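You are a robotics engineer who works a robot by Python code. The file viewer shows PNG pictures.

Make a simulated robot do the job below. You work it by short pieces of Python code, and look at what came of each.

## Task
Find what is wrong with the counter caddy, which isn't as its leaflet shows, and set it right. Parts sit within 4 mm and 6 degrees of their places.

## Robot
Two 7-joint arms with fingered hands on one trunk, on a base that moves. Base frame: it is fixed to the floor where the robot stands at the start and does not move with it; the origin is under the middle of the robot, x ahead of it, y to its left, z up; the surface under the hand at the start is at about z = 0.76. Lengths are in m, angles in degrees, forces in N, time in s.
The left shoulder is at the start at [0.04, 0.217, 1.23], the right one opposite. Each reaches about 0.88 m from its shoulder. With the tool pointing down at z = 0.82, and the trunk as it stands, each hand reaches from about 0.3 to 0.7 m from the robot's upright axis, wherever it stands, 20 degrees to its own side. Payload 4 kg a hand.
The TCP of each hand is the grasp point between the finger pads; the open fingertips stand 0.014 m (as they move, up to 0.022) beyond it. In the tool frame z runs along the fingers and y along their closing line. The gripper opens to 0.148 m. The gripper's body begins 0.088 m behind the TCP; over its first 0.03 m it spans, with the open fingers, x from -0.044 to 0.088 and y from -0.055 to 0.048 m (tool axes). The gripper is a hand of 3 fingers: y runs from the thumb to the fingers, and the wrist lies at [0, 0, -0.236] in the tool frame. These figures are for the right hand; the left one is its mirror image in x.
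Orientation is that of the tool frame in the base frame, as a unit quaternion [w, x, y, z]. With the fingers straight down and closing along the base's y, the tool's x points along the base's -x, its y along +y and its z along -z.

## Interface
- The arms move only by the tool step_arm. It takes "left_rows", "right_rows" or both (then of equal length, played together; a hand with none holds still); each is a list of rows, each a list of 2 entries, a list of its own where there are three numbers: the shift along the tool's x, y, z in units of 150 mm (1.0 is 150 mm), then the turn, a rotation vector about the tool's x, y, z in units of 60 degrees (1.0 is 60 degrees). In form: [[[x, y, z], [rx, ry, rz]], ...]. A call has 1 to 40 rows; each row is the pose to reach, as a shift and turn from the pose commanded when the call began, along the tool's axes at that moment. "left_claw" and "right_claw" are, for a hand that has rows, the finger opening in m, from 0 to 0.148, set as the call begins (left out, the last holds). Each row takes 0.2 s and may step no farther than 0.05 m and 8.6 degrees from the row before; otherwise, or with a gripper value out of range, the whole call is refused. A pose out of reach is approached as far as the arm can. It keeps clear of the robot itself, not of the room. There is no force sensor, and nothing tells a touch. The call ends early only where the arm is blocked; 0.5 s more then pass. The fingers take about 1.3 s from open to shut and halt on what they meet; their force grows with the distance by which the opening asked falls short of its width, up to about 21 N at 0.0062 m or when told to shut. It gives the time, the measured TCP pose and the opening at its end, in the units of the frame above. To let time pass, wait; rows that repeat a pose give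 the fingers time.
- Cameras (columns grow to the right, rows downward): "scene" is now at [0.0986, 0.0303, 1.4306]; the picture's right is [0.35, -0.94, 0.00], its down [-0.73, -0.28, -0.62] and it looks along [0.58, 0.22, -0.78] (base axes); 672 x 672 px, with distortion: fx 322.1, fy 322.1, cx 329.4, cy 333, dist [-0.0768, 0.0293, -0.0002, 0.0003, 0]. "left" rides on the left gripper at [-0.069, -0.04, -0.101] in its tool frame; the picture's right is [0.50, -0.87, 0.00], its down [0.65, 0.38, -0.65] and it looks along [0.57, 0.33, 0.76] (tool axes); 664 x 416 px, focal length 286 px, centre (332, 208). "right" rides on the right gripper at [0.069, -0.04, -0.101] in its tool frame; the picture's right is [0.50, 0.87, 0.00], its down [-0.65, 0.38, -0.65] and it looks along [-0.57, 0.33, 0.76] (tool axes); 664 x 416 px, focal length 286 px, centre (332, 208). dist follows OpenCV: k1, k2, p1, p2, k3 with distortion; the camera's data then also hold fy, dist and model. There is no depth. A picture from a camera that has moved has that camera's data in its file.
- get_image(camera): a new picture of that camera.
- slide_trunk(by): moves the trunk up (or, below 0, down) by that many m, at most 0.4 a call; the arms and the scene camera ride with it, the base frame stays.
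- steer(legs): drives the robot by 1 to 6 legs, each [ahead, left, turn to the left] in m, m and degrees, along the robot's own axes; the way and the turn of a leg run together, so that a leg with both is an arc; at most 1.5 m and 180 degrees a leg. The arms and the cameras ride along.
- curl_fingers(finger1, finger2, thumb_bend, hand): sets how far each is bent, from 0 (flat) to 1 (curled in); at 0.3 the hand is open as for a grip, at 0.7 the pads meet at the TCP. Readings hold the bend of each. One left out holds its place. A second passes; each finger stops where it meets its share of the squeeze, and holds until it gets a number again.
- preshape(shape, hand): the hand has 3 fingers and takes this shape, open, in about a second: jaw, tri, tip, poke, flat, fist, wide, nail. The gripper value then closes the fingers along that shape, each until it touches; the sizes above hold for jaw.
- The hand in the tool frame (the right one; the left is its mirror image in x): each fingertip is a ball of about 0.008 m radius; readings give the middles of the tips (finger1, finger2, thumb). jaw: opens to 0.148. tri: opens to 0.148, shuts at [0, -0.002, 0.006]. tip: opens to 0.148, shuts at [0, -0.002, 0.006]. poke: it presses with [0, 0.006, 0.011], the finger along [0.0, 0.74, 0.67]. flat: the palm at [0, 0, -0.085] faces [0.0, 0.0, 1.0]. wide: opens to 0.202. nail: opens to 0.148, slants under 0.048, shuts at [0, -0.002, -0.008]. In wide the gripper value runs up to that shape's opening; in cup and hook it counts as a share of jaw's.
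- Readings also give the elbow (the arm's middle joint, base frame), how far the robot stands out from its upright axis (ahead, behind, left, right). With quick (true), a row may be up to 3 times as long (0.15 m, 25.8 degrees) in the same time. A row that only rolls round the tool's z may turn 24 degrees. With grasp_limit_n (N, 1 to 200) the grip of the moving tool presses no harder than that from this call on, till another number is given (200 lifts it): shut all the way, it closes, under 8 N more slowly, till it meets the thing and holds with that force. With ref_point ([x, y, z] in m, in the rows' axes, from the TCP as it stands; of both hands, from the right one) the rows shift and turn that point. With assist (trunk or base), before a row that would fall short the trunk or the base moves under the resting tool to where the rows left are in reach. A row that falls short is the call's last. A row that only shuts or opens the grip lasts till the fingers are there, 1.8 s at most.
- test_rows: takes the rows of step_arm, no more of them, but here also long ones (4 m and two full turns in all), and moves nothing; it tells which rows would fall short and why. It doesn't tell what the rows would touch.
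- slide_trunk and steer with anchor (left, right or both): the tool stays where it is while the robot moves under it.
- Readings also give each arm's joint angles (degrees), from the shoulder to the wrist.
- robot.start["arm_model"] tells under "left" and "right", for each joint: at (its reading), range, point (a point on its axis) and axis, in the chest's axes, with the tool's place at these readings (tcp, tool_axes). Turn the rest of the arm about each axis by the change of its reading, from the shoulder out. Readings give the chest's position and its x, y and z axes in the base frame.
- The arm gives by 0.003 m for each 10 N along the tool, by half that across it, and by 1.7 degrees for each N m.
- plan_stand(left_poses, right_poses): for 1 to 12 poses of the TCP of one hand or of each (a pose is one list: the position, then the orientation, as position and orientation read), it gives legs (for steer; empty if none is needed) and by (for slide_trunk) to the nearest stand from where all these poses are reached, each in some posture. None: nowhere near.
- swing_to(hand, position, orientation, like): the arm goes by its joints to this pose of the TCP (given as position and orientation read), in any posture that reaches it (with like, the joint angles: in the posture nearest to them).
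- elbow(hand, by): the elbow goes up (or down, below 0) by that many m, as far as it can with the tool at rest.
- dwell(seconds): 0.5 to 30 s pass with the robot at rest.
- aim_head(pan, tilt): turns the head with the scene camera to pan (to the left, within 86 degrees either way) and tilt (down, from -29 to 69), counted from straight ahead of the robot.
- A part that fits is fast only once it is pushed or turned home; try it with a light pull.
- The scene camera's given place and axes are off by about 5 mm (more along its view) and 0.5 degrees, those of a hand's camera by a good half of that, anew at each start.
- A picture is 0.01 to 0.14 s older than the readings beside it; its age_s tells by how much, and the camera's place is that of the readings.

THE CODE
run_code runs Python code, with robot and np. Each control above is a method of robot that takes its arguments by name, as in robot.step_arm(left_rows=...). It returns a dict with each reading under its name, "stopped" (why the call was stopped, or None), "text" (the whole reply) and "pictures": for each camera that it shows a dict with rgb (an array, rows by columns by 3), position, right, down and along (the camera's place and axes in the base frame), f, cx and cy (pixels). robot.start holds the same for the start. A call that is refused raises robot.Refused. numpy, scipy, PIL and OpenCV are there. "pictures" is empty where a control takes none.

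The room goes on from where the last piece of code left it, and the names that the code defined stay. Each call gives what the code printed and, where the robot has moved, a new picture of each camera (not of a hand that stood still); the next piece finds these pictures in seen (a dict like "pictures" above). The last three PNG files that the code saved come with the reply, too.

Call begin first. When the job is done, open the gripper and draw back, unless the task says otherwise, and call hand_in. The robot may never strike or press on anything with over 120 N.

Request:
begin()

```text
The code runs in /workdir/runs/start0.
clock: 0.0
left_position: [0.3497, 0.3656, 1.1182]
left_orientation: [0.0, -0.001, 1.0, -0.001]
left_grip_width: 0.1478
left_shape: jaw
left_bend: [0.3, 0.3, 0.3]
left_fingertips: [[-0.0712, 0.0408, 0.0058], [0.0706, 0.0405, 0.006], [0.0004, -0.0819, 0.0057]]
left_joint angles: [-23.8, 114.5, 34.5, 124.6, -98.5, 101.3, -75.8]
left_elbow: [0.1293, 0.5408, 1.3704]
right_position: [0.4895, 0.0692, 1.0885]
right_orientation: [-0.001, 0.0, 1.0, 0.0]
right_grip_width: 0.1478
right_shape: jaw
right_bend: [0.3, 0.3, 0.3]
right_fingertips: [[0.0706, 0.0409, 0.0058], [-0.0713, 0.0416, 0.0067], [0.0009, -0.082, 0.0058]]
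right_joint angles: [105.0, 1.8, -94.0, 79.4, -109.6, 108.4, 132.3]
right_elbow: [0.394, -0.1982, 1.3203]
trunk travel left (down, up): [-0.4, 0.106]
robot x, y, heading: [-0.0004, -0.0005, 0.1]
stands out: [0.572, 0.276, 0.624, 0.276]
chest position: [0.0048, 0.002, 1.2295]
chest axes: [[1.0, 0.0, -0.004], [0.0, 1.0, -0.002], [0.004, 0.002, 1.0]]
head pan, tilt: [20.6, 51.4]
at 0 s; pictures: scene, right, left
```

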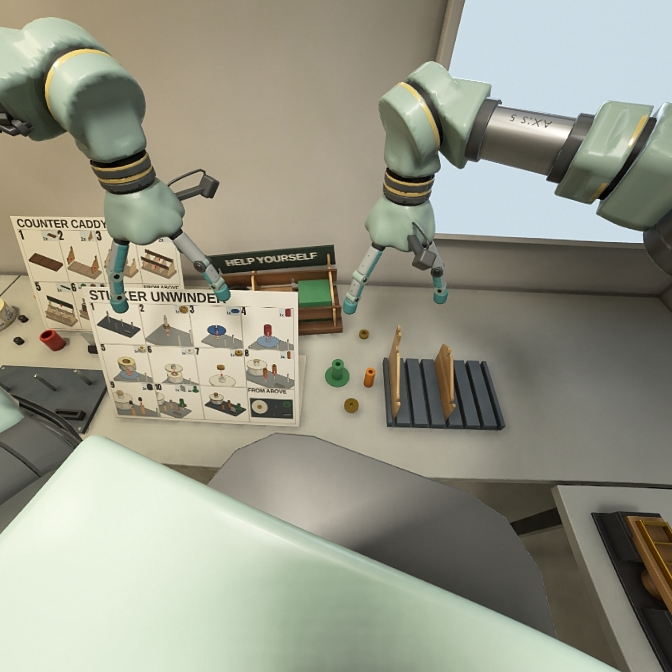

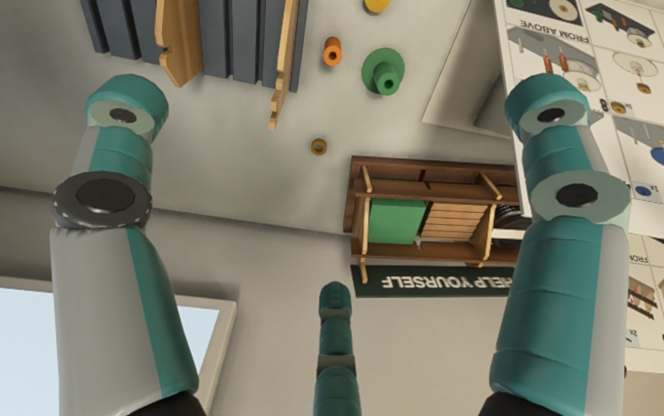

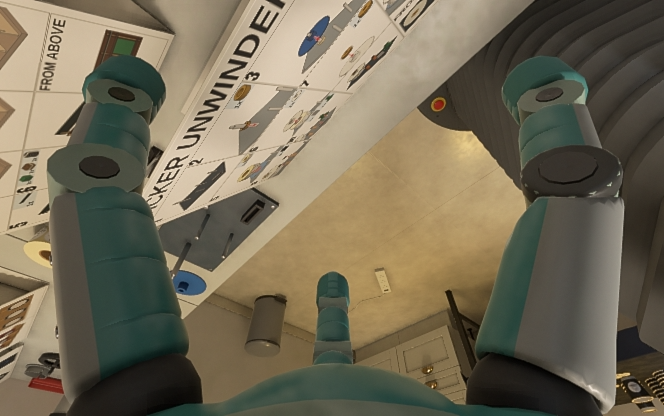

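```python
from PIL import Image
import cv2, json
print(robot.start.keys())
print(robot.start["arm_model"])
for k,v in robot.start["pictures"].items():
    print(k,{a:b for a,b in v.items() if a!='rgb'})
def crop(p,box,s,name):
    im=Image.fromarray(p['rgb'] if isinstance(p,dict) else p).crop(box)
    im=im.resize((int(im.width*s),int(im.height*s)),Image.LANCZOS); im.save(name)
P=robot.start["pictures"]
crop(P['scene'],(0,190,360,440),3.5,'a.png')
crop(P['right'],(320,120,560,320),4,'b.png')
```

```text
dict_keys(['stopped', 'text', 'clock', 'left_position', 'left_orientation', 'left_grip_width', 'left_shape', 'left_bend', 'left_fingertips', 'left_joint angles', 'left_elbow', 'right_position', 'right_orientation', 'right_grip_width', 'right_shape', 'right_bend', 'right_fingertips', 'right_joint angles', 'right_elbow', 'trunk travel left (down, up)', 'robot x, y, heading', 'stands out', 'chest position', 'chest axes', 'head pan, tilt', 'pictures', 'arm_model'])
{'left': {'at': [-23.8, 114.47, 34.45, 124.61, -98.49, 101.32, -75.76], 'range': [[-66.0, 170.0], [-23.0, 147.0], [-147.0, 147.0], [2.0, 144.0], [-164.0, 164.0], [-164.0, 164.0], [-172.0, 172.0]], 'point': [[0.0351, 0.1439, 0.0013], [0.0351, 0.2141, 0.0014], [0.0532, 0.3137, 0.0432], [0.1245, 0.5391, 0.145], [0.207, 0.4945, 0.148], [0.3387, 0.3605, 0.1291], [0.3391, 0.3607, 0.0741]], 'axis': [[0.0, -1.0, -0.002], [0.9166, 0.0008, -0.3999], [-0.1657, -0.9094, -0.3816], [0.2184, 0.3435, -0.9134], [-0.6974, 0.7097, 0.1001], [0.2079, 0.8379, 0.5047], [-0.0077, -0.0035, 1.0]], 'slides': [False, False, False, False, False, False, False], 'tcp': [0.3405, 0.3613, -0.1066], 'tool_axes': [[-1.0, -0.0015, -0.0077], [-0.0015, 1.0, 0.0035], [0.0077, 0.0035, -1.0]]}, 'right': {'at': [104.95, 1.75, -94.01, 79.45, -109.56, 108.4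, 132.34], 'range': [[-66.0, 170.0], [-23.0, 147.0], [-147.0, 147.0], [2.0, 144.0], [-164.0, 164.0], [-164.0, 164.0], [-172.0, 172.0]], 'point': [[0.0351, -0.1489, 0.0007], [0.0351, -0.2191, 0.0005], [0.1408, -0.2225, 0.0292], [0.3888, -0.2004, 0.0944], [0.4369, -0.1202, 0.1017], [0.4792, 0.0639, 0.1], [0.4796, 0.0641, 0.045]], 'axis': [[0.0, -1.0, -0.002], [0.2619, 0.002, -0.9651], [0.9647, -0.0311, 0.2617], [-0.2592, 0.068, 0.9634], [0.2236, 0.9746, -0.0086], [-0.5797, 0.6417, -0.5022], [0.0071, 0.0033, -1.0]], 'slides': [False, False, False, False, False, False, False], 'tcp': [0.4809, 0.0647, -0.1357], 'tool_axes': [[-1.0, 0.0001, -0.0071], [0.0001, 1.0, 0.0033], [0.0071, 0.0033, -1.0]]}}
scene {'position': array([0.0986, 0.0303, 1.4306]), 'right': array([ 3.523e-01, -9.359e-01,  5.000e-04]), 'down': array([-0.7344, -0.2768, -0.6197]), 'along': array([ 0.5801,  0.218 , -0.7848]), 'f': 322.1, 'cx': 329.4, 'cy': 333.0, 'fy': 322.1, 'dist': array([-0.0768,  0.0293, -0.0002,  0.0003,  0.    ]), 'model': 'radial', 'age_s': 0.05}
right {'position': array([0.4217, 0.0305, 1.1902]), 'right': array([-5.008e-01,  8.656e-01,  2.000e-04]), 'down': array([0.6566, 0.3796, 0.6517]), 'along': array([ 0.564 ,  0.3265, -0.7584]), 'f': 285.7, 'cx': 332.0, 'cy': 208.0, 'age_s': 0.027}
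left {'position': array([0.4186, 0.3264, 1.2194]), 'right': array([-0.4985, -0.8669,  0.0016]), 'down': array([-0.6541,  0.3773,  0.6555]), 'along': array([-0.5688,  0.3259, -0.7552]), 'f': 285.7, 'cx': 332.0, 'cy': 208.0, 'age_s': 0.035}
at 0 s; pictures: a.png, b.png
```

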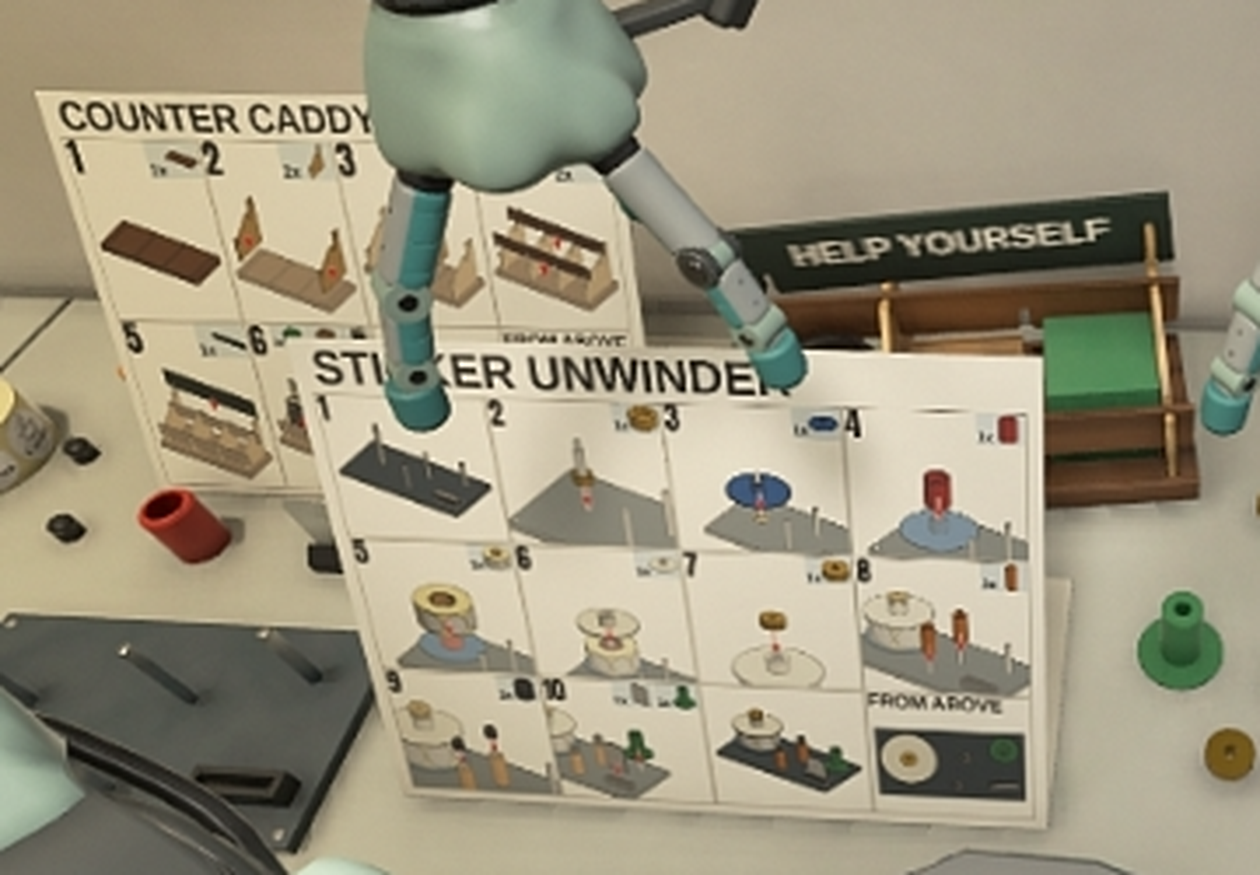

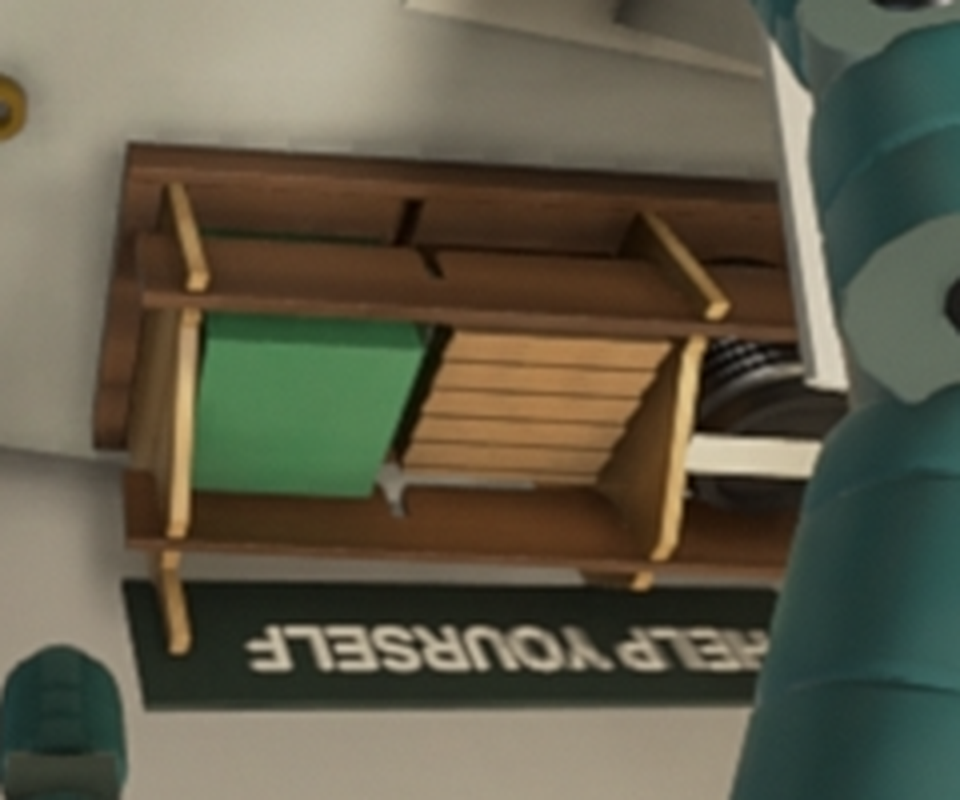

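```python
from scipy.spatial.transform import Rotation as Rot, Slerp
np.set_printoptions(precision=4,suppress=True)
def ray(p,u,v):
    if 'dist' in p:
        K=np.array([[p['f'],0,p['cx']],[0,p['fy'],p['cy']],[0,0,1]])
        x,y=cv2.undistortPoints(np.array([[[u,v]]],float),K,np.array(p['dist'])).ravel()
    else:
        x,y=(u-p['cx'])/p['f'],(v-p['cy'])/p['f']
    d=x*np.array(p['right'])+y*np.array(p['down'])+np.array(p['along'])
    return np.array(p['position']),d/np.linalg.norm(d)
def onz(p,u,v,z=0.76):
    o,d=ray(p,u,v); return o+d*(z-o[2])/d[2]
def proj(p,X):
    X=np.atleast_2d(X)-np.array(p['position'])
    c=np.stack([X@p['right'],X@p['down'],X@p['along']],1)
    x,y=c[:,0]/c[:,2],c[:,1]/c[:,2]
    if 'dist' in p:
        k1,k2,p1,p2,k3=p['dist']; r2=x*x+y*y; s=1+k1*r2+k2*r2**2+k3*r2**3
        x,y=x*s+2*p1*x*y+p2*(r2+2*x*x), y*s+p1*(r2+2*y*y)+2*p2*x*y
    return np.stack([p['cx']+p['f']*x,p['cy']+p.get('fy',p['f'])*y],1)
def tri(obs):
    A=np.zeros((3,3));b=np.zeros(3)
    for p,u,v in obs:
        o,d=ray(p,u,v);M=np.eye(3)-np.outer(d,d);A+=M;b+=M@o
    X=np.linalg.solve(A,b)
    return X,[np.round(proj(p,X)[0]-[u,v],1) for p,u,v in obs]
S=P['scene'];R0=P['right']
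for n,uv in dict(caddyFR=(342,332),rackFL=(387,427),rackFR=(505,429),rackBR=(486,361),rackBL=(383,358),stickL=(116,417),stickR=(299,426),cadLeafL=(47,330),green=(337,376),wall=(400,283),edge=(400,476)).items():
    print(n,onz(S,*uv))
print(tri([(S,342,332),(R0,352,156)]))
print(tri([(S,364,334),(R0,319,147)]))
print(tri([(S,334,245),(R0,356,297)]))
print(tri([(S,399,326),(R0,272,128)]))
print(tri([(S,298,292),(R0,521,217)]))
```

```text
caddyFR [0.6093 0.1864 0.76  ]
rackFL [0.395  0.0079 0.76  ]
rackFR [ 0.4789 -0.2385  0.76  ]
rackBR [ 0.6493 -0.185   0.76  ]
rackBL [0.5669 0.0628 0.76  ]
stickL [0.1974 0.583  0.76  ]
stickR [0.33   0.1877 0.76  ]
cadLeafL [0.3256 0.9593 0.76  ]
green [0.4775 0.1531 0.76  ]
wall [0.8514 0.0839 0.76  ]
edge [ 0.3044 -0.0427  0.76  ]
(array([0.6373, 0.1967, 0.7254]), [array([-0.6, -0.7]), array([-0.7, -1.1])])
(array([0.6543, 0.1367, 0.7216]), [array([-0.4, -0.3]), array([-0.5, -0.6])])
(array([0.7311, 0.2541, 0.9452]), [array([ 0.7, -2.7]), array([ 1.4, -4.4])])
(array([0.5863, 0.0446, 0.8712]), [array([0.4, 0.1]), array([0.8, 0.5])])
(array([0.4763, 0.2345, 1.0199]), [array([-0.6, -2.6]), array([-0.8, -6. ])])
at 0 s; pictures: none, as the robot has not moved
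```

```python
ST={'r':robot.start}
def q2R(q): return Rot.from_quat([q[1],q[2],q[3],q[0]]).as_matrix()
def R2q(R):
    q=Rot.from_matrix(R).as_quat(); return [float(q[3]),float(q[0]),float(q[1]),float(q[2])]
def upd(r):
    ST['r']={**ST['r'],**r}
    if r.get('stopped'): print('STOPPED:',r['stopped'])
    return r
def pose(h):
    r=ST['r']; return np.array(r[h+'_position'],float),q2R(r[h+'_orientation'])
def mkrows(p0,R0_,wps,step=0.03,ang=6):
    rows=[];pc,Rc=p0,R0_
    for (p,R) in wps:
        p=np.array(p,float)
        a=np.degrees(np.linalg.norm(Rot.from_matrix(Rc.T@R).as_rotvec()))
        n=max(1,int(np.ceil(np.linalg.norm(p-pc)/step)),int(np.ceil(a/ang)))
        rv=Rot.from_matrix(Rc.T@R).as_rotvec()
        for i in range(1,n+1):
            t=i/n; pi=pc+(p-pc)*t; Ri=Rc@Rot.from_rotvec(rv*t).as_matrix()
            rows.append([(R0_.T@(pi-p0)/0.15).tolist(),(np.degrees(Rot.from_matrix(R0_.T@Ri).as_rotvec())/60).tolist()])
        pc,Rc=p,R
    return rows
def test(h,wps):
    p0,R0_=pose(h); rows=mkrows(p0,R0_,wps,0.045,8)
    if len(rows)>40: rows=mkrows(p0,R0_,wps,0.1,20)
    r=robot.test_rows(**{h+'_rows':rows}); print(r['text']); return r
def show(h=None):
    r=ST['r']
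    for hh in ([h] if h else ['left','right']):
        print(hh,r[hh+'_position'],r[hh+'_orientation'],'w',r[hh+'_grip_width'],'j',r[hh+'_joint angles'],'el',r[hh+'_elbow'])
r=upd(robot.aim_head(pan=50,tilt=35))
print(r['text'])
p=r['pictures']['scene']
crop(p,(100,200,450,550),3,'a.png')
```

```text
clock: 1.3
left_position: [0.35, 0.3658, 1.1179]
left_orientation: [-0.001, -0.001, 1.0, -0.002]
left_grip_width: 0.1478
left_shape: jaw
left_bend: [0.3, 0.3, 0.3]
left_fingertips: [[-0.0712, 0.0408, 0.0058], [0.0706, 0.0405, 0.006], [0.0004, -0.0819, 0.0057]]
left_joint angles: [-23.9, 114.5, 34.4, 124.5, -98.4, 101.3, -75.9]
left_elbow: [0.1293, 0.5408, 1.3704]
right_position: [0.4894, 0.0687, 1.0882]
right_orientation: [-0.001, 0.0, 1.0, -0.001]
right_grip_width: 0.1478
right_shape: jaw
right_bend: [0.3, 0.3, 0.3]
right_fingertips: [[0.0706, 0.0409, 0.0058], [-0.0713, 0.0416, 0.0067], [0.0009, -0.082, 0.0058]]
right_joint angles: [104.9, 1.8, -94.1, 79.5, -109.5, 108.4, 132.3]
right_elbow: [0.394, -0.1982, 1.3203]
trunk travel left (down, up): [-0.4, 0.106]
robot x, y, heading: [-0.0004, -0.0005, 0.1]
stands out: [0.572, 0.276, 0.624, 0.276]
chest position: [0.0049, 0.002, 1.2295]
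chest axes: [[1.0, 0.0, -0.004], [0.0, 1.0, -0.002], [0.004, 0.002, 1.0]]
head pan, tilt: [50.0, 35.0]
Traceback (most recent call last):
  File "code3", line 34, in <module>
    p=r['pictures']['scene']
      ~~~~~~~~~~~~~^^^^^^^^^
KeyError: 'scene'
at 1 s; pictures: scene
```

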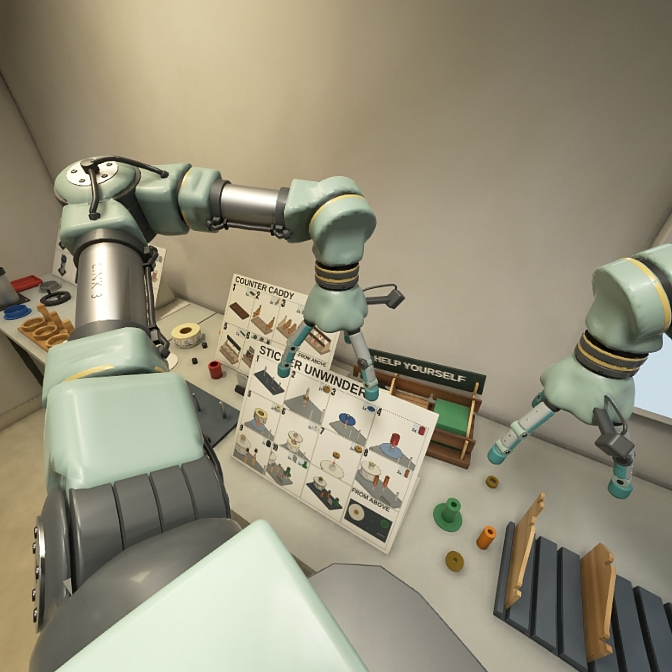

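```python
S2=seen['scene']
print(tri([(S,10,216),(S2,233,274)]), onz(S2,219,364,0.74), onz(S2,233,274,1.02),onz(S2,259,340,1.02),onz(S2,438,406,1.02))
def Rz(a): return Rot.from_euler('z',a,degrees=True).as_matrix()
def Rax(ax,a): ax=np.array(ax,float); return Rot.from_rotvec(ax/np.linalg.norm(ax)*np.radians(a)).as_matrix()
RD=np.diag([-1.,1,-1])
CAM={'right':dict(p=np.array([0.069,-0.04,-0.101]),r=np.array([0.5,0.866,0]),a=np.array([-0.565,0.326,0.758])),
     'left':dict(p=np.array([-0.069,-0.04,-0.101]),r=np.array([0.5,-0.866,0]),a=np.array([0.565,0.326,0.758]))}
def campose(h,cp,head,pitch,roll=0):
    # camera at cp looking at heading, pitch below the horizon, picture upside down
    a=Rz(head)@np.array([np.cos(np.radians(pitch)),0,-np.sin(np.radians(pitch))]); rr=Rz(head)@np.array([0,1.,0])
    rr=Rax(a,roll)@rr
    W=np.stack([rr,np.cross(a,rr),a],1)
    c=CAM[h]; at=c['a']/np.linalg.norm(c['a']); rt=c['r']-at*(at@c['r']); rt/=np.linalg.norm(rt)
    T=np.stack([rt,np.cross(at,rt),at],1)
    R=W@T.T
    return np.array(cp)-R@c['p'],R
pL,RL=campose('left',[0.27,0.70,1.20],19,45)
print(pL,RL,R2q(RL))
print(robot.plan_stand(left_poses=[list(pL)+R2q(RL)])['text'])
p0,R0_=pose('left')
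test('left',[(p0+[0,0,0.02],Rz(115)@R0_),(p0+[0,0,0.02],Rz(229)@R0_),(pL,RL)])
test('left',[(pL,RL)])
```

```text
(array([0.4534, 0.9803, 1.0287]), [array([-1.4,  1.7]), array([ 1.3, -0.9])]) [0.3279 0.9517 0.74  ] [0.4546 0.9954 1.02  ] [0.3394 0.6273 1.02  ] [0.4828 0.2465 1.02  ]
[0.3524 0.7282 1.1052] [[ 0.6539  0.7533  0.0707]
 [ 0.7539 -0.6566  0.0242]
 [ 0.0647  0.0375 -0.9972]] [0.0036514216613773762, 0.9093481579978555, 0.41435203893685596, 0.037215352942412454]
legs: [[0.0, 0.075, 0.0]]
by: 0.1
left hand would fall short: row 24, 25, 26, 27, 28, 29, 30, 31, 32, 33, 34, 35, 36, 37, 38, 39 (row 24: joint 7 at its end (1 is at the shoulder); short by 0.0 m and 81.0 degrees; another posture of the arm reaches the last pose; with assist the robot looks for a place from which the rows are in reach)
left fingertips at the last pose, as now bent (base frame): [[0.336, 0.647, 1.098], [0.429, 0.754, 1.108], [0.289, 0.781, 1.099]]
left hand would fall short: row 9, 10, 11, 12, 13, 14, 15, 16, 17 (row 9: joint 7 at its end (1 is at the shoulder); short by 0.016 m and 6.0 degrees; another posture of the arm reaches the last pose; with assist the robot looks for a place from which the rows are in reach)
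left fingertips at the last pose, as now bent (base frame): [[0.336, 0.647, 1.098], [0.429, 0.754, 1.108], [0.289, 0.781, 1.099]]
at 1 s; pictures: scene
```

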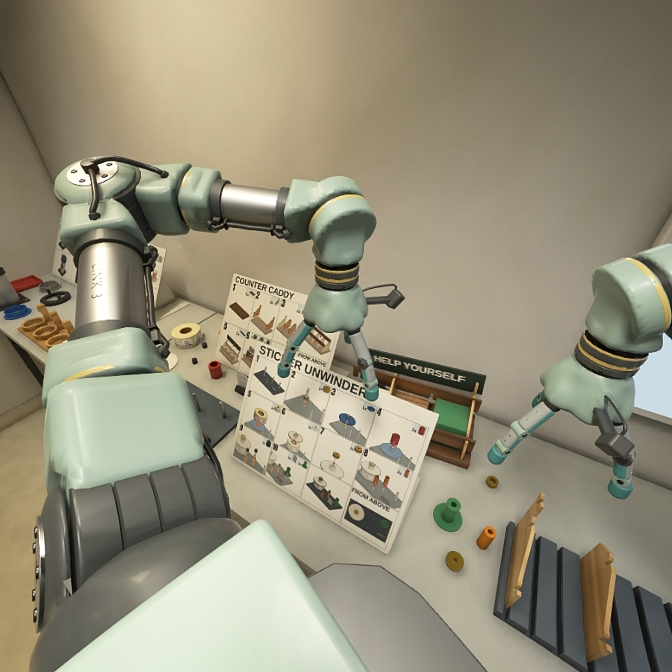

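```python
def go(h,wps,claw=None,step=0.03,ang=6,hold=0,**kw):
    if isinstance(wps,tuple): wps=[wps]
    p0,R0_=pose(h); rows=mkrows(p0,R0_,wps,step,ang)
    rows+= [rows[-1]]*hold
    assert len(rows)<=40,len(rows)
    a={h+'_rows':rows}
    if claw is not None: a[h+'_claw']=claw
    r=upd(robot.step_arm(**a,**kw))
    p,R=pose(h); e=p-np.array(wps[-1][0]); ea=np.degrees(Rot.from_matrix(R@wps[-1][1].T).as_rotvec())
    print(h,'at',p,'err mm',np.round(e*1000,1),'deg',np.round(ea,1),'w',r[h+'_grip_width'])
    return r
p0,R0_=pose('left')
go('left',(p0+[0,0.03,0.03],Rz(115)@RD),ang=8)
go('left',(p0+[0,0.06,0.03],Rz(229)@RD),ang=8)
show('left')
test('left',[(pL+[0,0,0.02],RL)])
```

```text
left at [0.3478 0.3959 1.1482] err mm [-2.2  0.1  0.3] deg [ 0.2 -0.3 -0.2] w 0.1478
left at [0.35   0.4255 1.1485] err mm [ 0.  -0.3  0.6] deg [-0.3  0.1  0.2] w 0.1478
left [0.35, 0.4255, 1.1485] [0.002, 0.909, 0.416, -0.002] w 0.1478 j [-23.2, 106.3, 41.7, 115.6, -110.8, 122.2, 133.3] el [0.1087, 0.5604, 1.3336]
every row is in reach
left fingertips at the last pose, as now bent (base frame): [[0.338, 0.647, 1.118], [0.43, 0.754, 1.127], [0.291, 0.781, 1.118]]
at 9 s; pictures: scene, left
```

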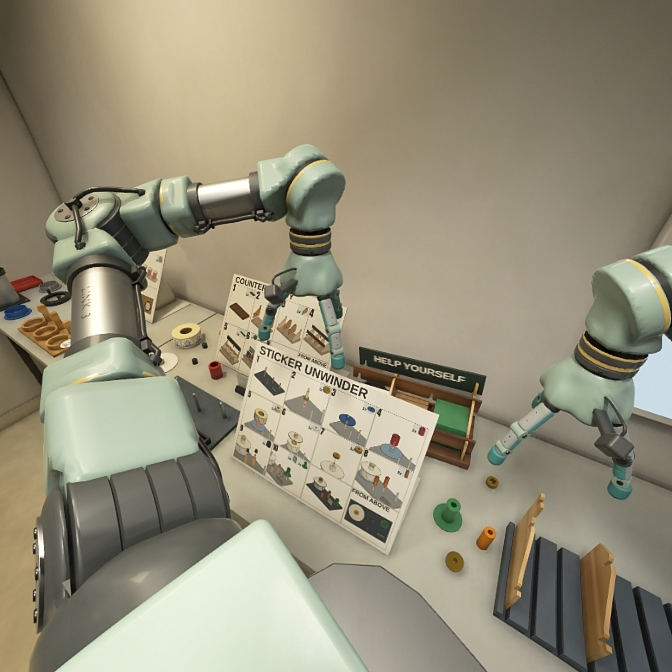

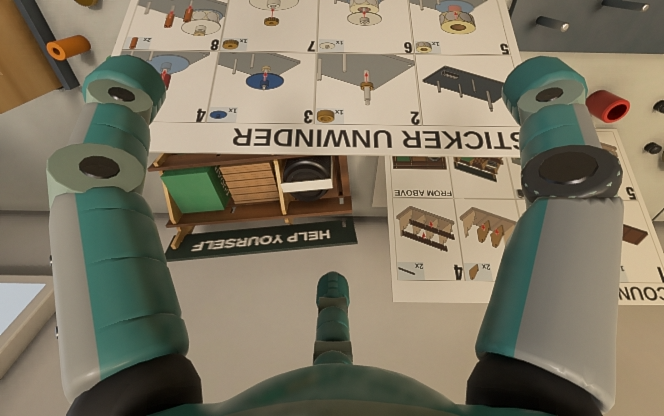

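```python
L1=seen['left']
def snap(c): 
    r=robot.get_image(camera=c); return r['pictures'][c]
def up(p,box=None,s=2,name='a.png'):
    im=Image.fromarray(p['rgb'])
    if box: im=im.crop(box)
    im=im.rotate(180).resize((int(im.width*s),int(im.height*s)),Image.LANCZOS); im.save(name)
pL,RL=campose('left',[0.29,0.70,1.17],19,45)
print(pL)
go('left',[([0.36,0.70,1.14],RL),(pL,RL)])
L2=snap('left'); up(L2,s=2.2)
```

```text
[0.3724 0.7282 1.0752]
left at [0.3731 0.7284 1.0761] err mm [0.7 0.2 0.9] deg [ 0.3  0.  -0.1] w 0.1478
at 13 s; pictures: scene, left, a.png
```

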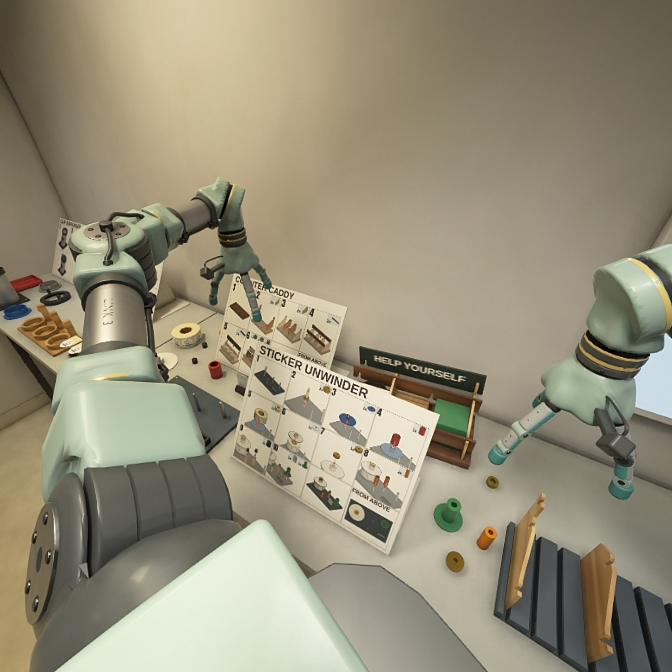

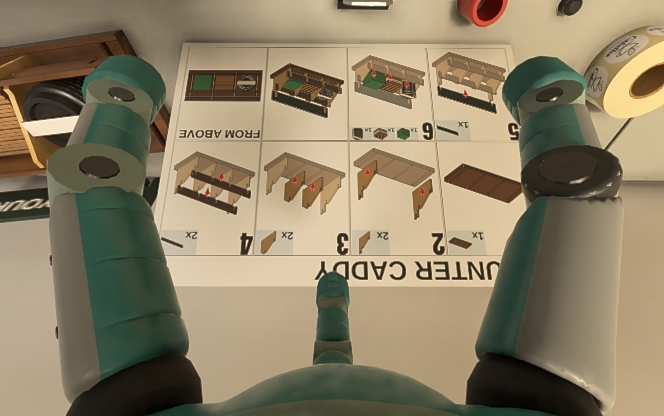

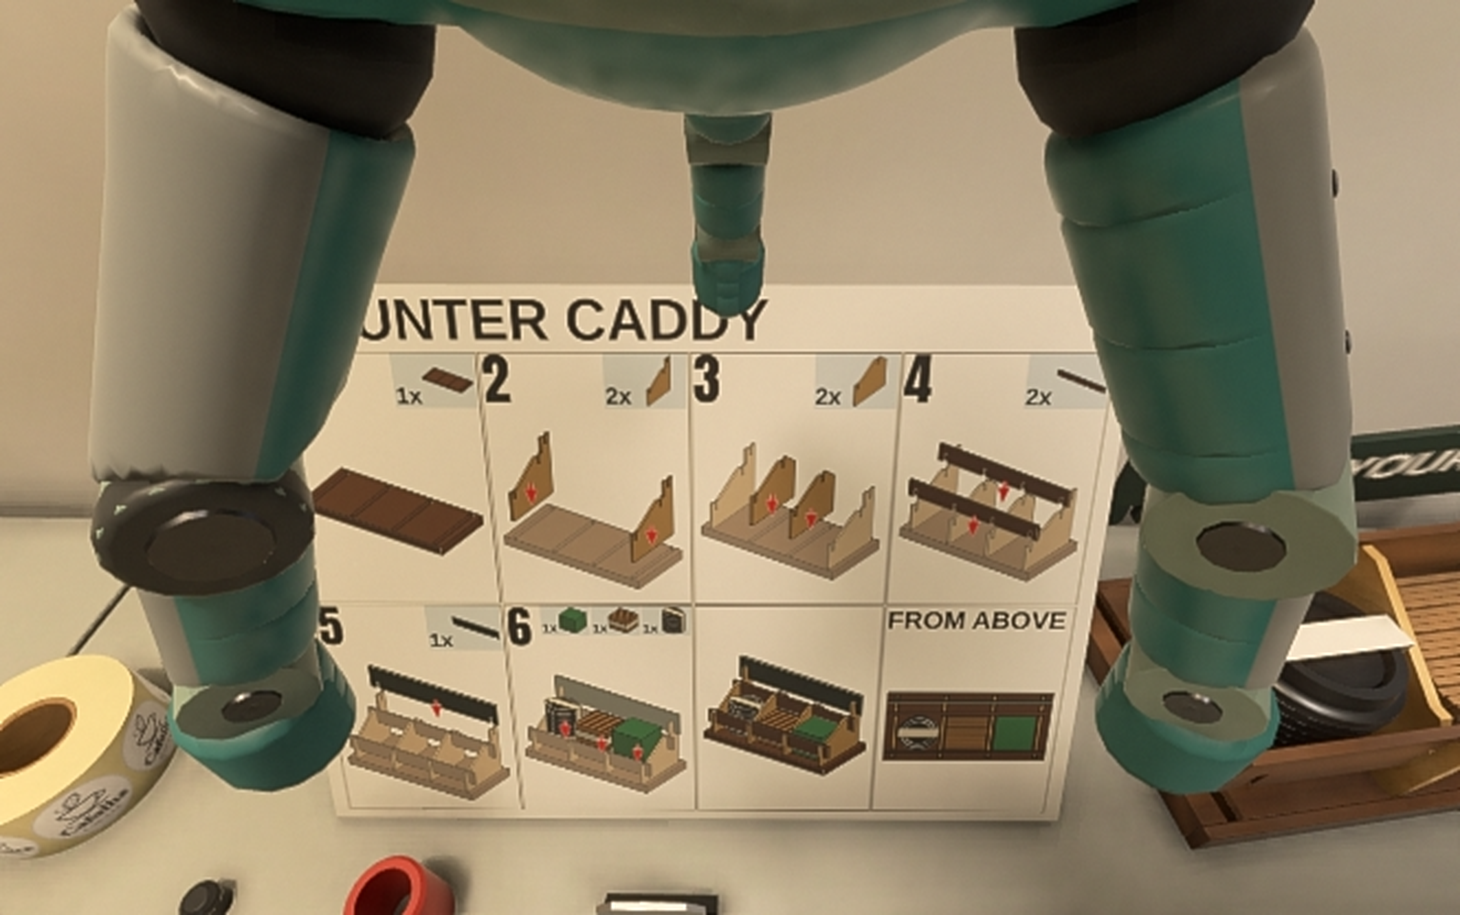

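```python
up(L2,(160,140,350,260),7,'a.png'); up(L2,(170,40,350,145),7,'b.png'); up(L2,(340,40,530,260),5.5,'c.png')
for uv in [(182,42),(513,43),(158,287),(340,42),(340,287)]: print(uv,onz(L2,*uv,0.725),onz(L2,*uv,1.02))
```

```text
(182, 42) [0.4703 0.5428 0.725 ] [0.3518 0.6465 1.02  ]
(513, 43) [0.321  0.9827 0.725 ] [0.301  0.7963 1.02  ]
(158, 287) [1.2052 0.4569 0.725 ] [0.6021 0.6172 1.02  ]
(340, 42) [0.3988 0.7517 0.725 ] [0.3275 0.7176 1.02  ]
(340, 287) [1.0301 0.983  0.725 ] [0.5425 0.7963 1.02  ]
at 13 s; pictures: a.png, b.png, c.png
```

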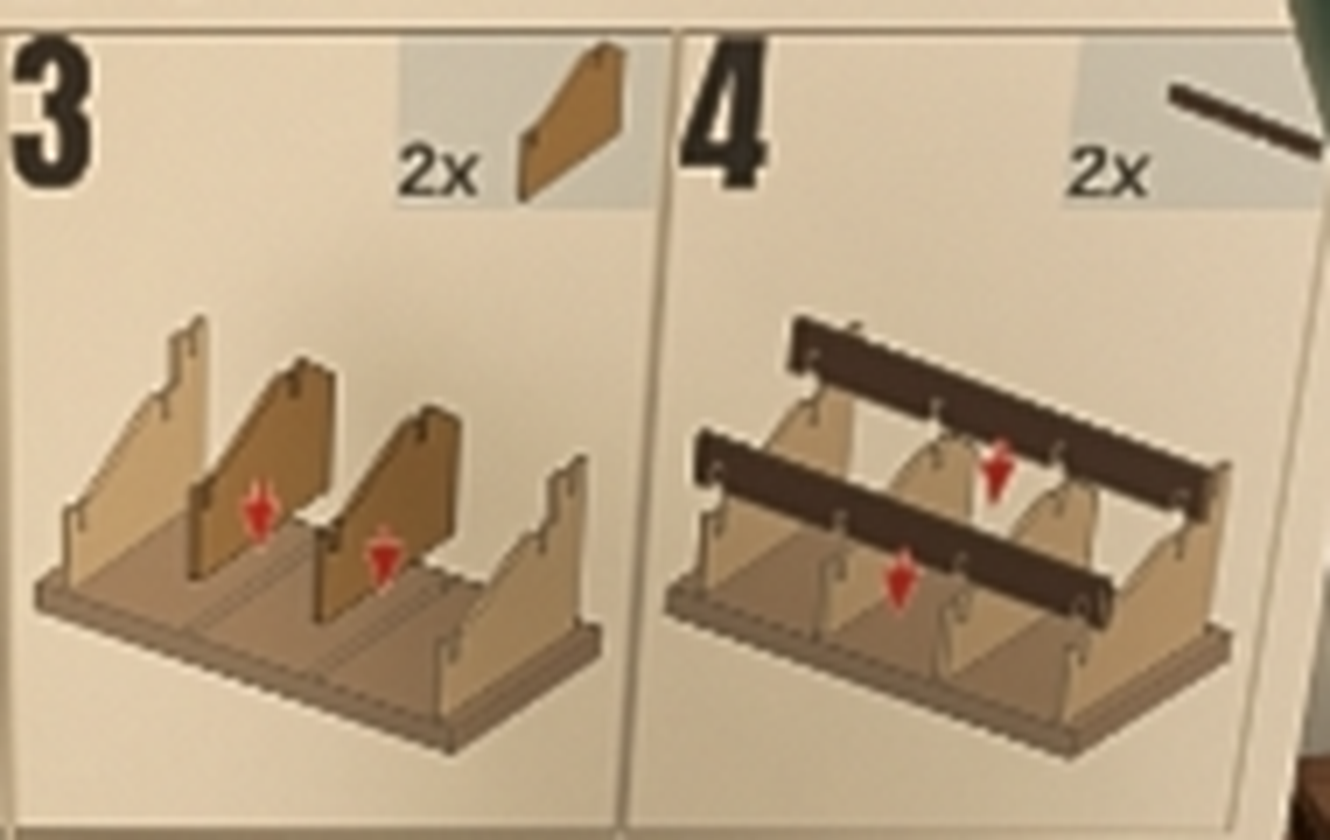

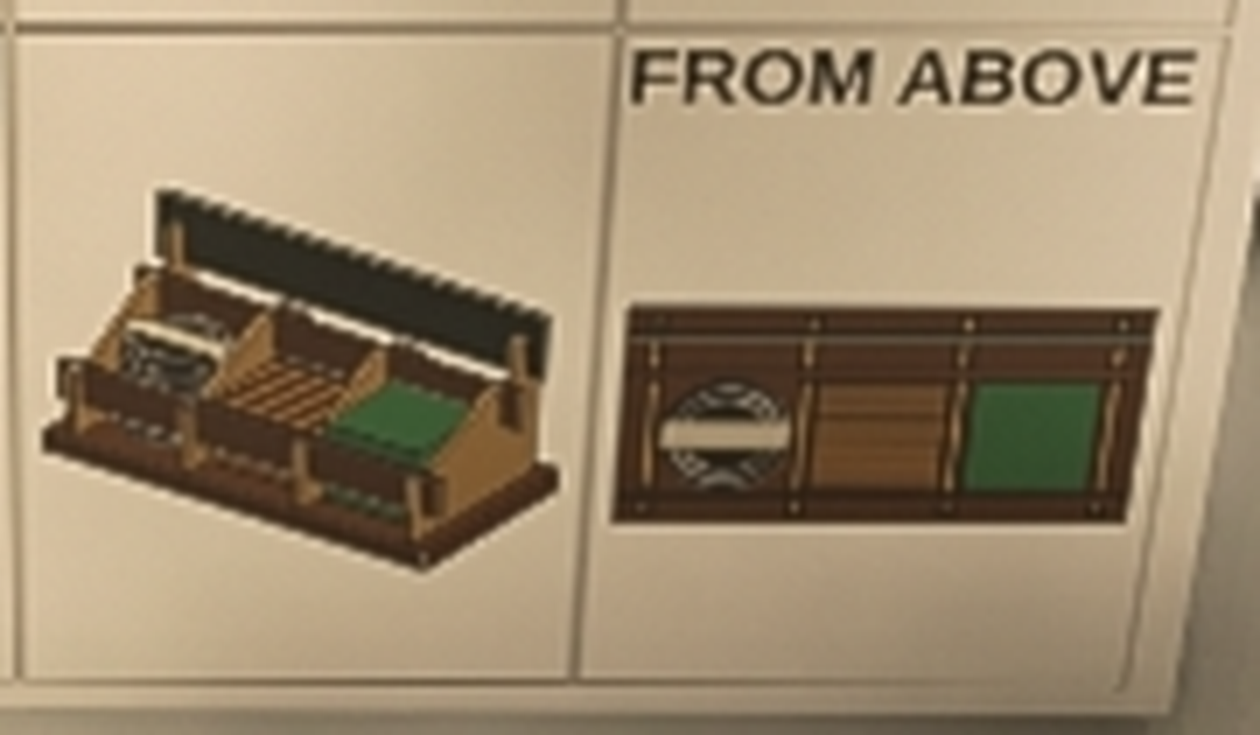

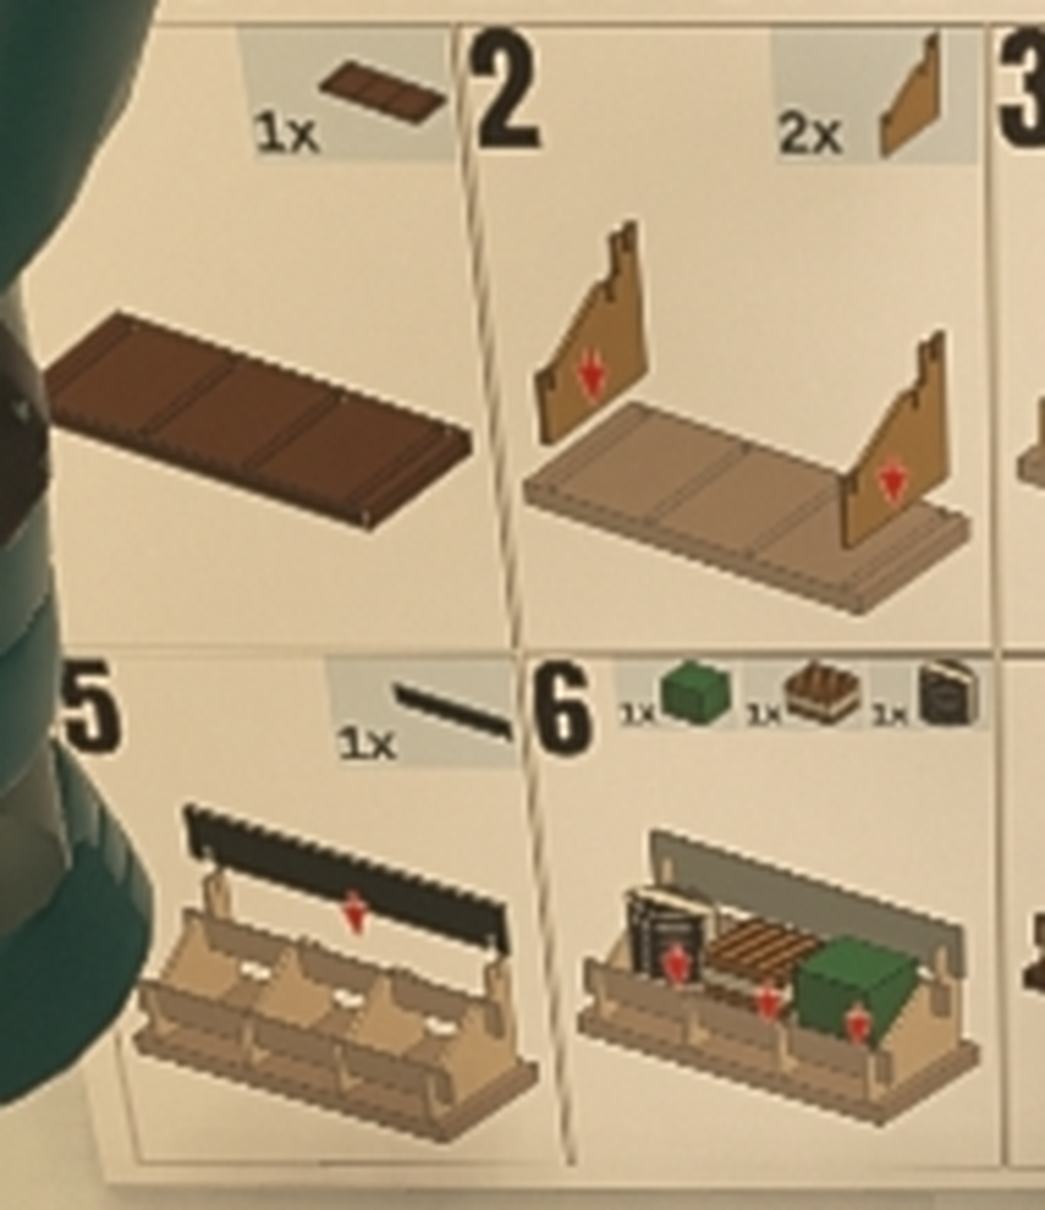

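```python
def rel(h,d): p,R=pose(h); return (p+np.array(d),R)
go('left',rel('left',[0,0,0.05]))
pL,RL=campose('left',[0.44,0.40,1.17],19,58)
print(pL); test('left',[(pL+[0,0,0.04],RL),(pL,RL)])
```

```text
left at [0.3722 0.7277 1.1257] err mm [-0.9 -0.7 -0.4] deg [-0.2  0.1  0.1] w 0.1478
[0.5001 0.4205 1.0581]
every row is in reach
left fingertips at the last pose, as now bent (base frame): [[0.484, 0.34, 1.059], [0.576, 0.446, 1.041], [0.438, 0.474, 1.059]]
at 14 s; pictures: scene, left
```

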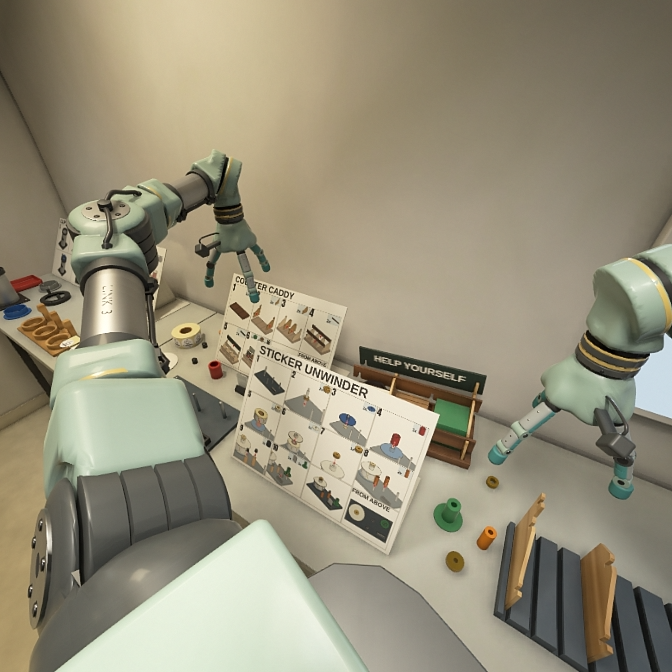

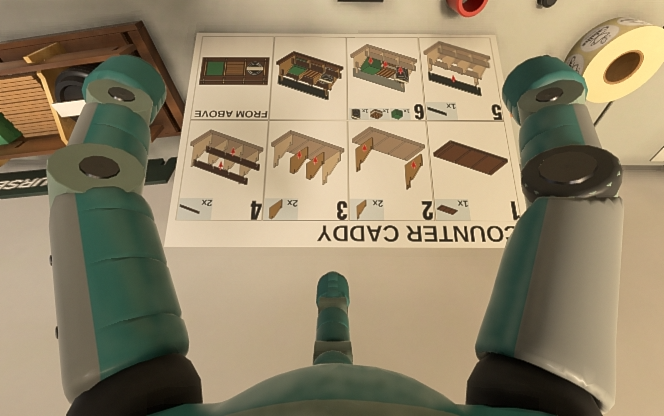

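```python
L3=seen['left']
pL,RL=campose('left',[0.46,0.37,1.185],19,52)
print(pL)
go('left',[(pL+[0,0,0.04],RL),(pL,RL)])
L4=snap('left'); up(L4,(120,0,540,300),3.4,'a.png')
```

```text
[0.5309 0.3942 1.0803]
left at [0.5305 0.393  1.0797] err mm [-0.4 -1.2 -0.6] deg [-0.   0.   0.1] w 0.1478
at 18 s; pictures: scene, left, a.png
```

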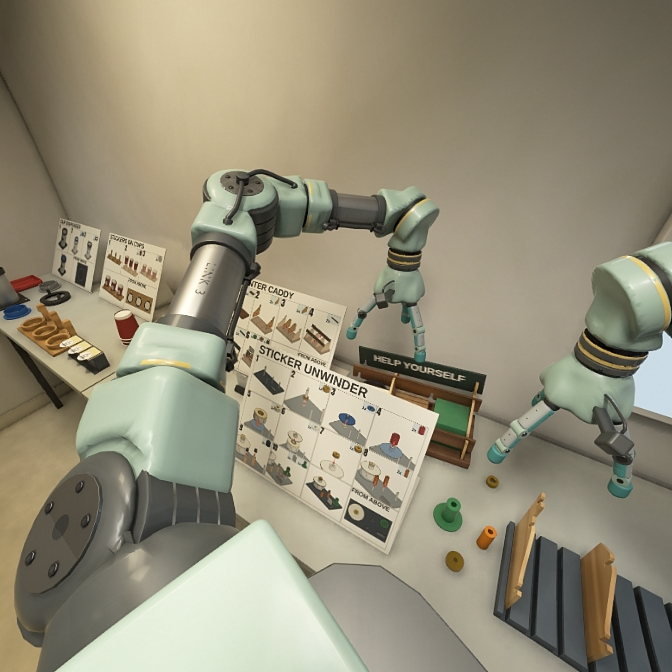

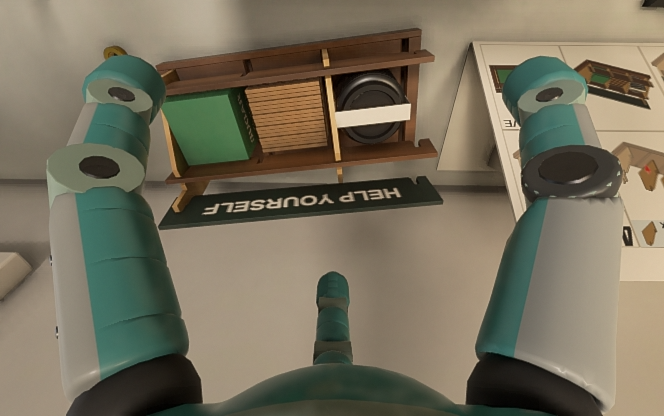

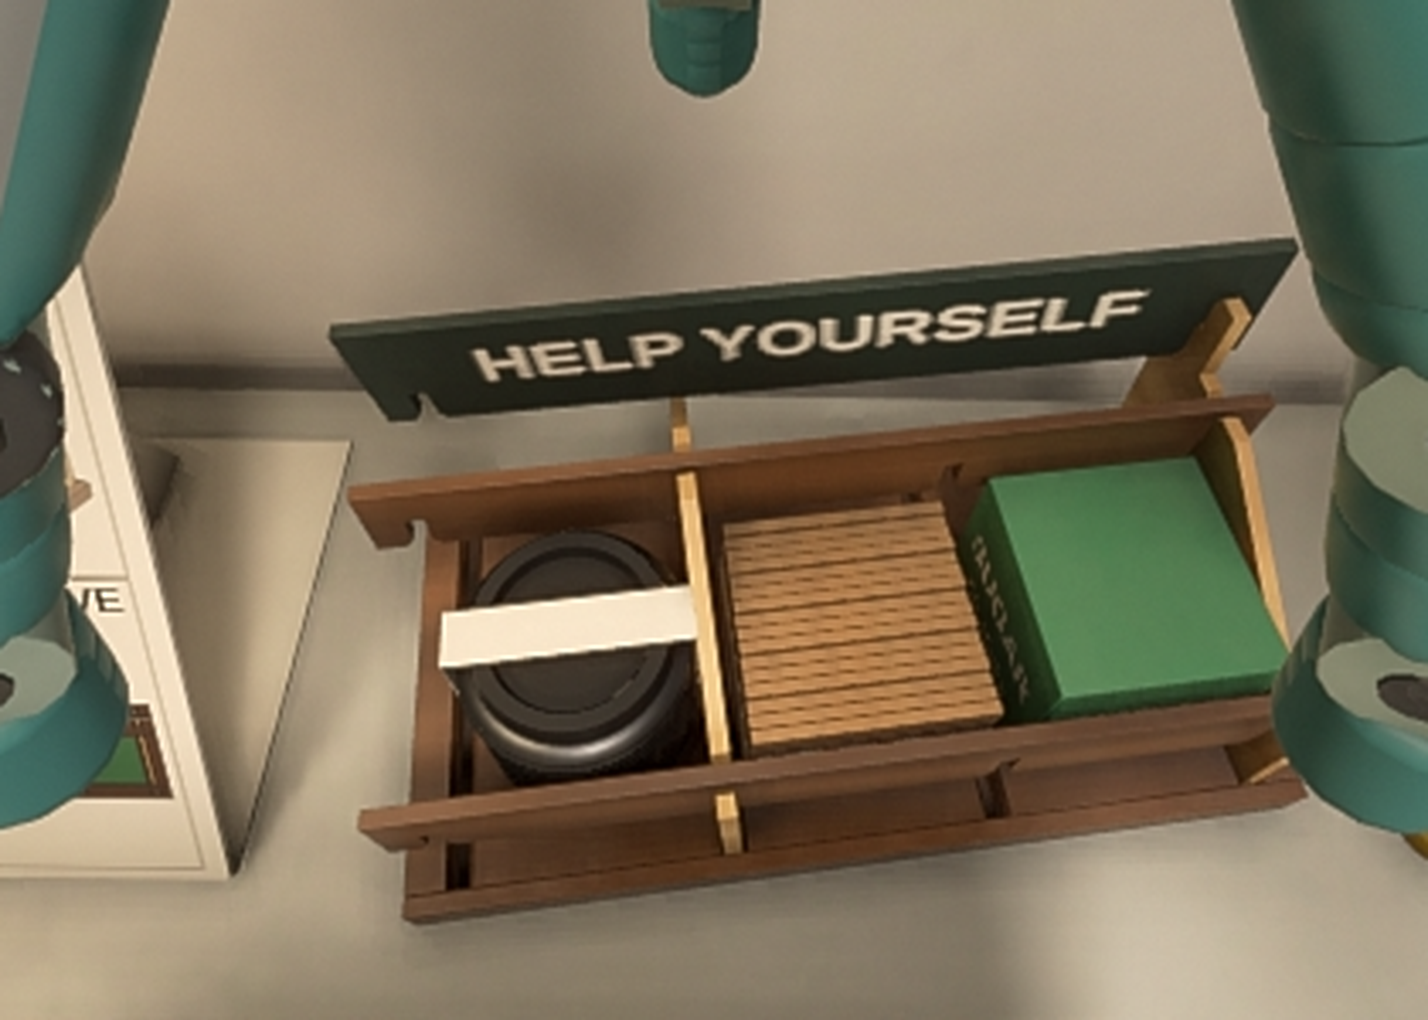

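```python
VIEWS={}
def keep(name,h):
    p=snap(h); p=dict(p); p['hand']=h
    if h!='scene': p['tcp']=pose(h)
    VIEWS[name]=p; return p
keep('L4','left')
for nm,(cp,hd,pt) in dict(L5=([0.54,0.36,1.12],26,54),L6=([0.50,0.50,1.17],-10,52)).items():
    pL,RL=campose('left',cp,hd,pt); print(pL); test('left',[(pL,RL)])
```

```text
[0.6041 0.3911 1.0128]
left hand would fall short: row 3 (row 3: joint 1, 2 at its end (1 is at the shoulder); short by 0.013 m and 1.0 degrees; another posture of the arm reaches the last pose; with assist the robot looks for a place from which the rows are in reach)
left fingertips at the last pose, as now bent (base frame): [[0.598, 0.31, 1.011], [0.678, 0.427, 1.002], [0.536, 0.438, 1.012]]
[0.5737 0.4868 1.0653]
every row is in reach
left fingertips at the last pose, as now bent (base frame): [[0.521, 0.425, 1.063], [0.655, 0.473, 1.057], [0.546, 0.565, 1.063]]
at 18 s; pictures: scene
```

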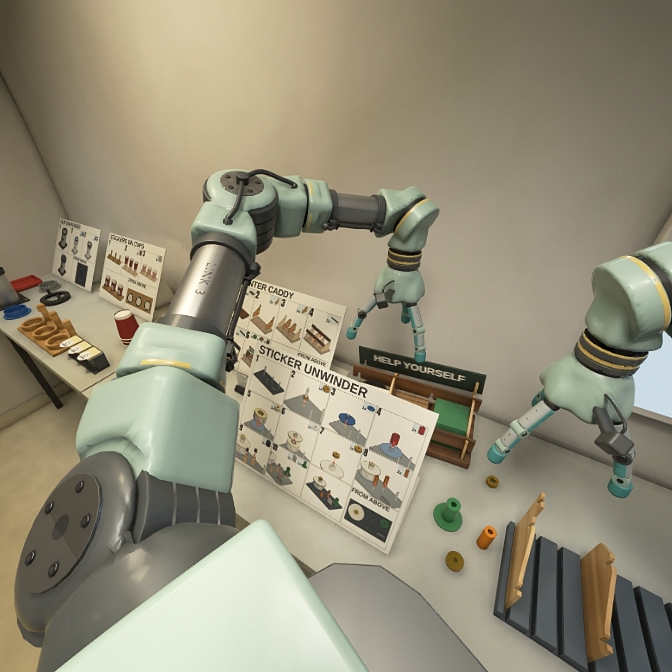

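```python
from scipy.optimize import least_squares
AM=robot.start['arm_model']
def fk(h,q,full=False):
    m=AM[h]; R=np.eye(3); t=np.zeros(3); pts=[]
    for i in range(7):
        ax=np.array(m['axis'][i]); ax=ax/np.linalg.norm(ax); pt=np.array(m['point'][i])
        pts.append(R@pt+t)
        Ri=Rot.from_rotvec(ax*np.radians(q[i]-m['at'][i])).as_matrix()
        t=t+R@(pt-Ri@pt); R=R@Ri
    p=R@np.array(m['tcp'])+t; Rt=R@np.array(m['tool_axes']).T
    return (p,Rt,pts) if full else (p,Rt)
def chest():
    r=ST['r']; return np.array(r['chest position']),np.array(r['chest axes']).T
cp_,cR_=chest()
for h in ('left','right'):
    p,R,pts=fk(h,ST['r'][h+'_joint angles'],True); print(cp_+cR_@p,pose(h)[0],cp_+cR_@pts[3],ST['r'][h+'_elbow']); print(cR_@R-pose(h)[1])
    print([round(float(np.linalg.norm(pts[i+1]-pts[i])),3) for i in range(6)], np.linalg.norm(pts[3]-pts[1]),np.linalg.norm(pts[5]-pts[3]))
show()
pL,RL=campose('left',[0.50,0.50,1.17],-10,52)
go('left',(pL,RL)); L6=keep('L6','left'); up(L6,(120,0,540,300),3.4,'a.png')
```

```text
[0.5257 0.3919 1.0843] [0.5305 0.393  1.0797] [0.27   0.4766 1.35  ] [0.2681, 0.4754, 1.3501]
[[-0.0004  0.0006  0.0038]
 [ 0.0007  0.0007  0.0023]
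 [ 0.0043  0.0014 -0.0003]]
[0.07, 0.11, 0.257, 0.094, 0.189, 0.055] 0.3663860377781225 0.27934280005056744
[0.4859 0.0677 1.0909] [0.4897 0.0696 1.0885] [ 0.3951 -0.1966  1.3217] [0.3934, -0.1968, 1.3218]
[[-0.      0.0011  0.0036]
 [ 0.0011  0.      0.0016]
 [-0.0036  0.0016 -0.    ]]
[0.07, 0.11, 0.257, 0.094, 0.189, 0.055] 0.36642951610097474 0.27938862611565496
left [0.5305, 0.393, 1.0797] [-0.002, 0.909, 0.415, -0.024] w 0.1478 j [-57.9, 131.2, 51.7, 80.3, -96.6, 100.2, 130.8] el [0.2681, 0.4754, 1.3501]
right [0.4897, 0.0696, 1.0885] [-0.001, 0.0, 1.0, -0.001] w 0.1478 j [105.1, 1.7, -94.0, 79.4, -109.5, 108.6, 132.3] el [0.3934, -0.1968, 1.3218]
left at [0.576  0.4877 1.0669] err mm [2.3 0.9 1.6] deg [-0.2 -0.2 -0.2] w 0.1478
at 20 s; pictures: scene, left, a.png
```

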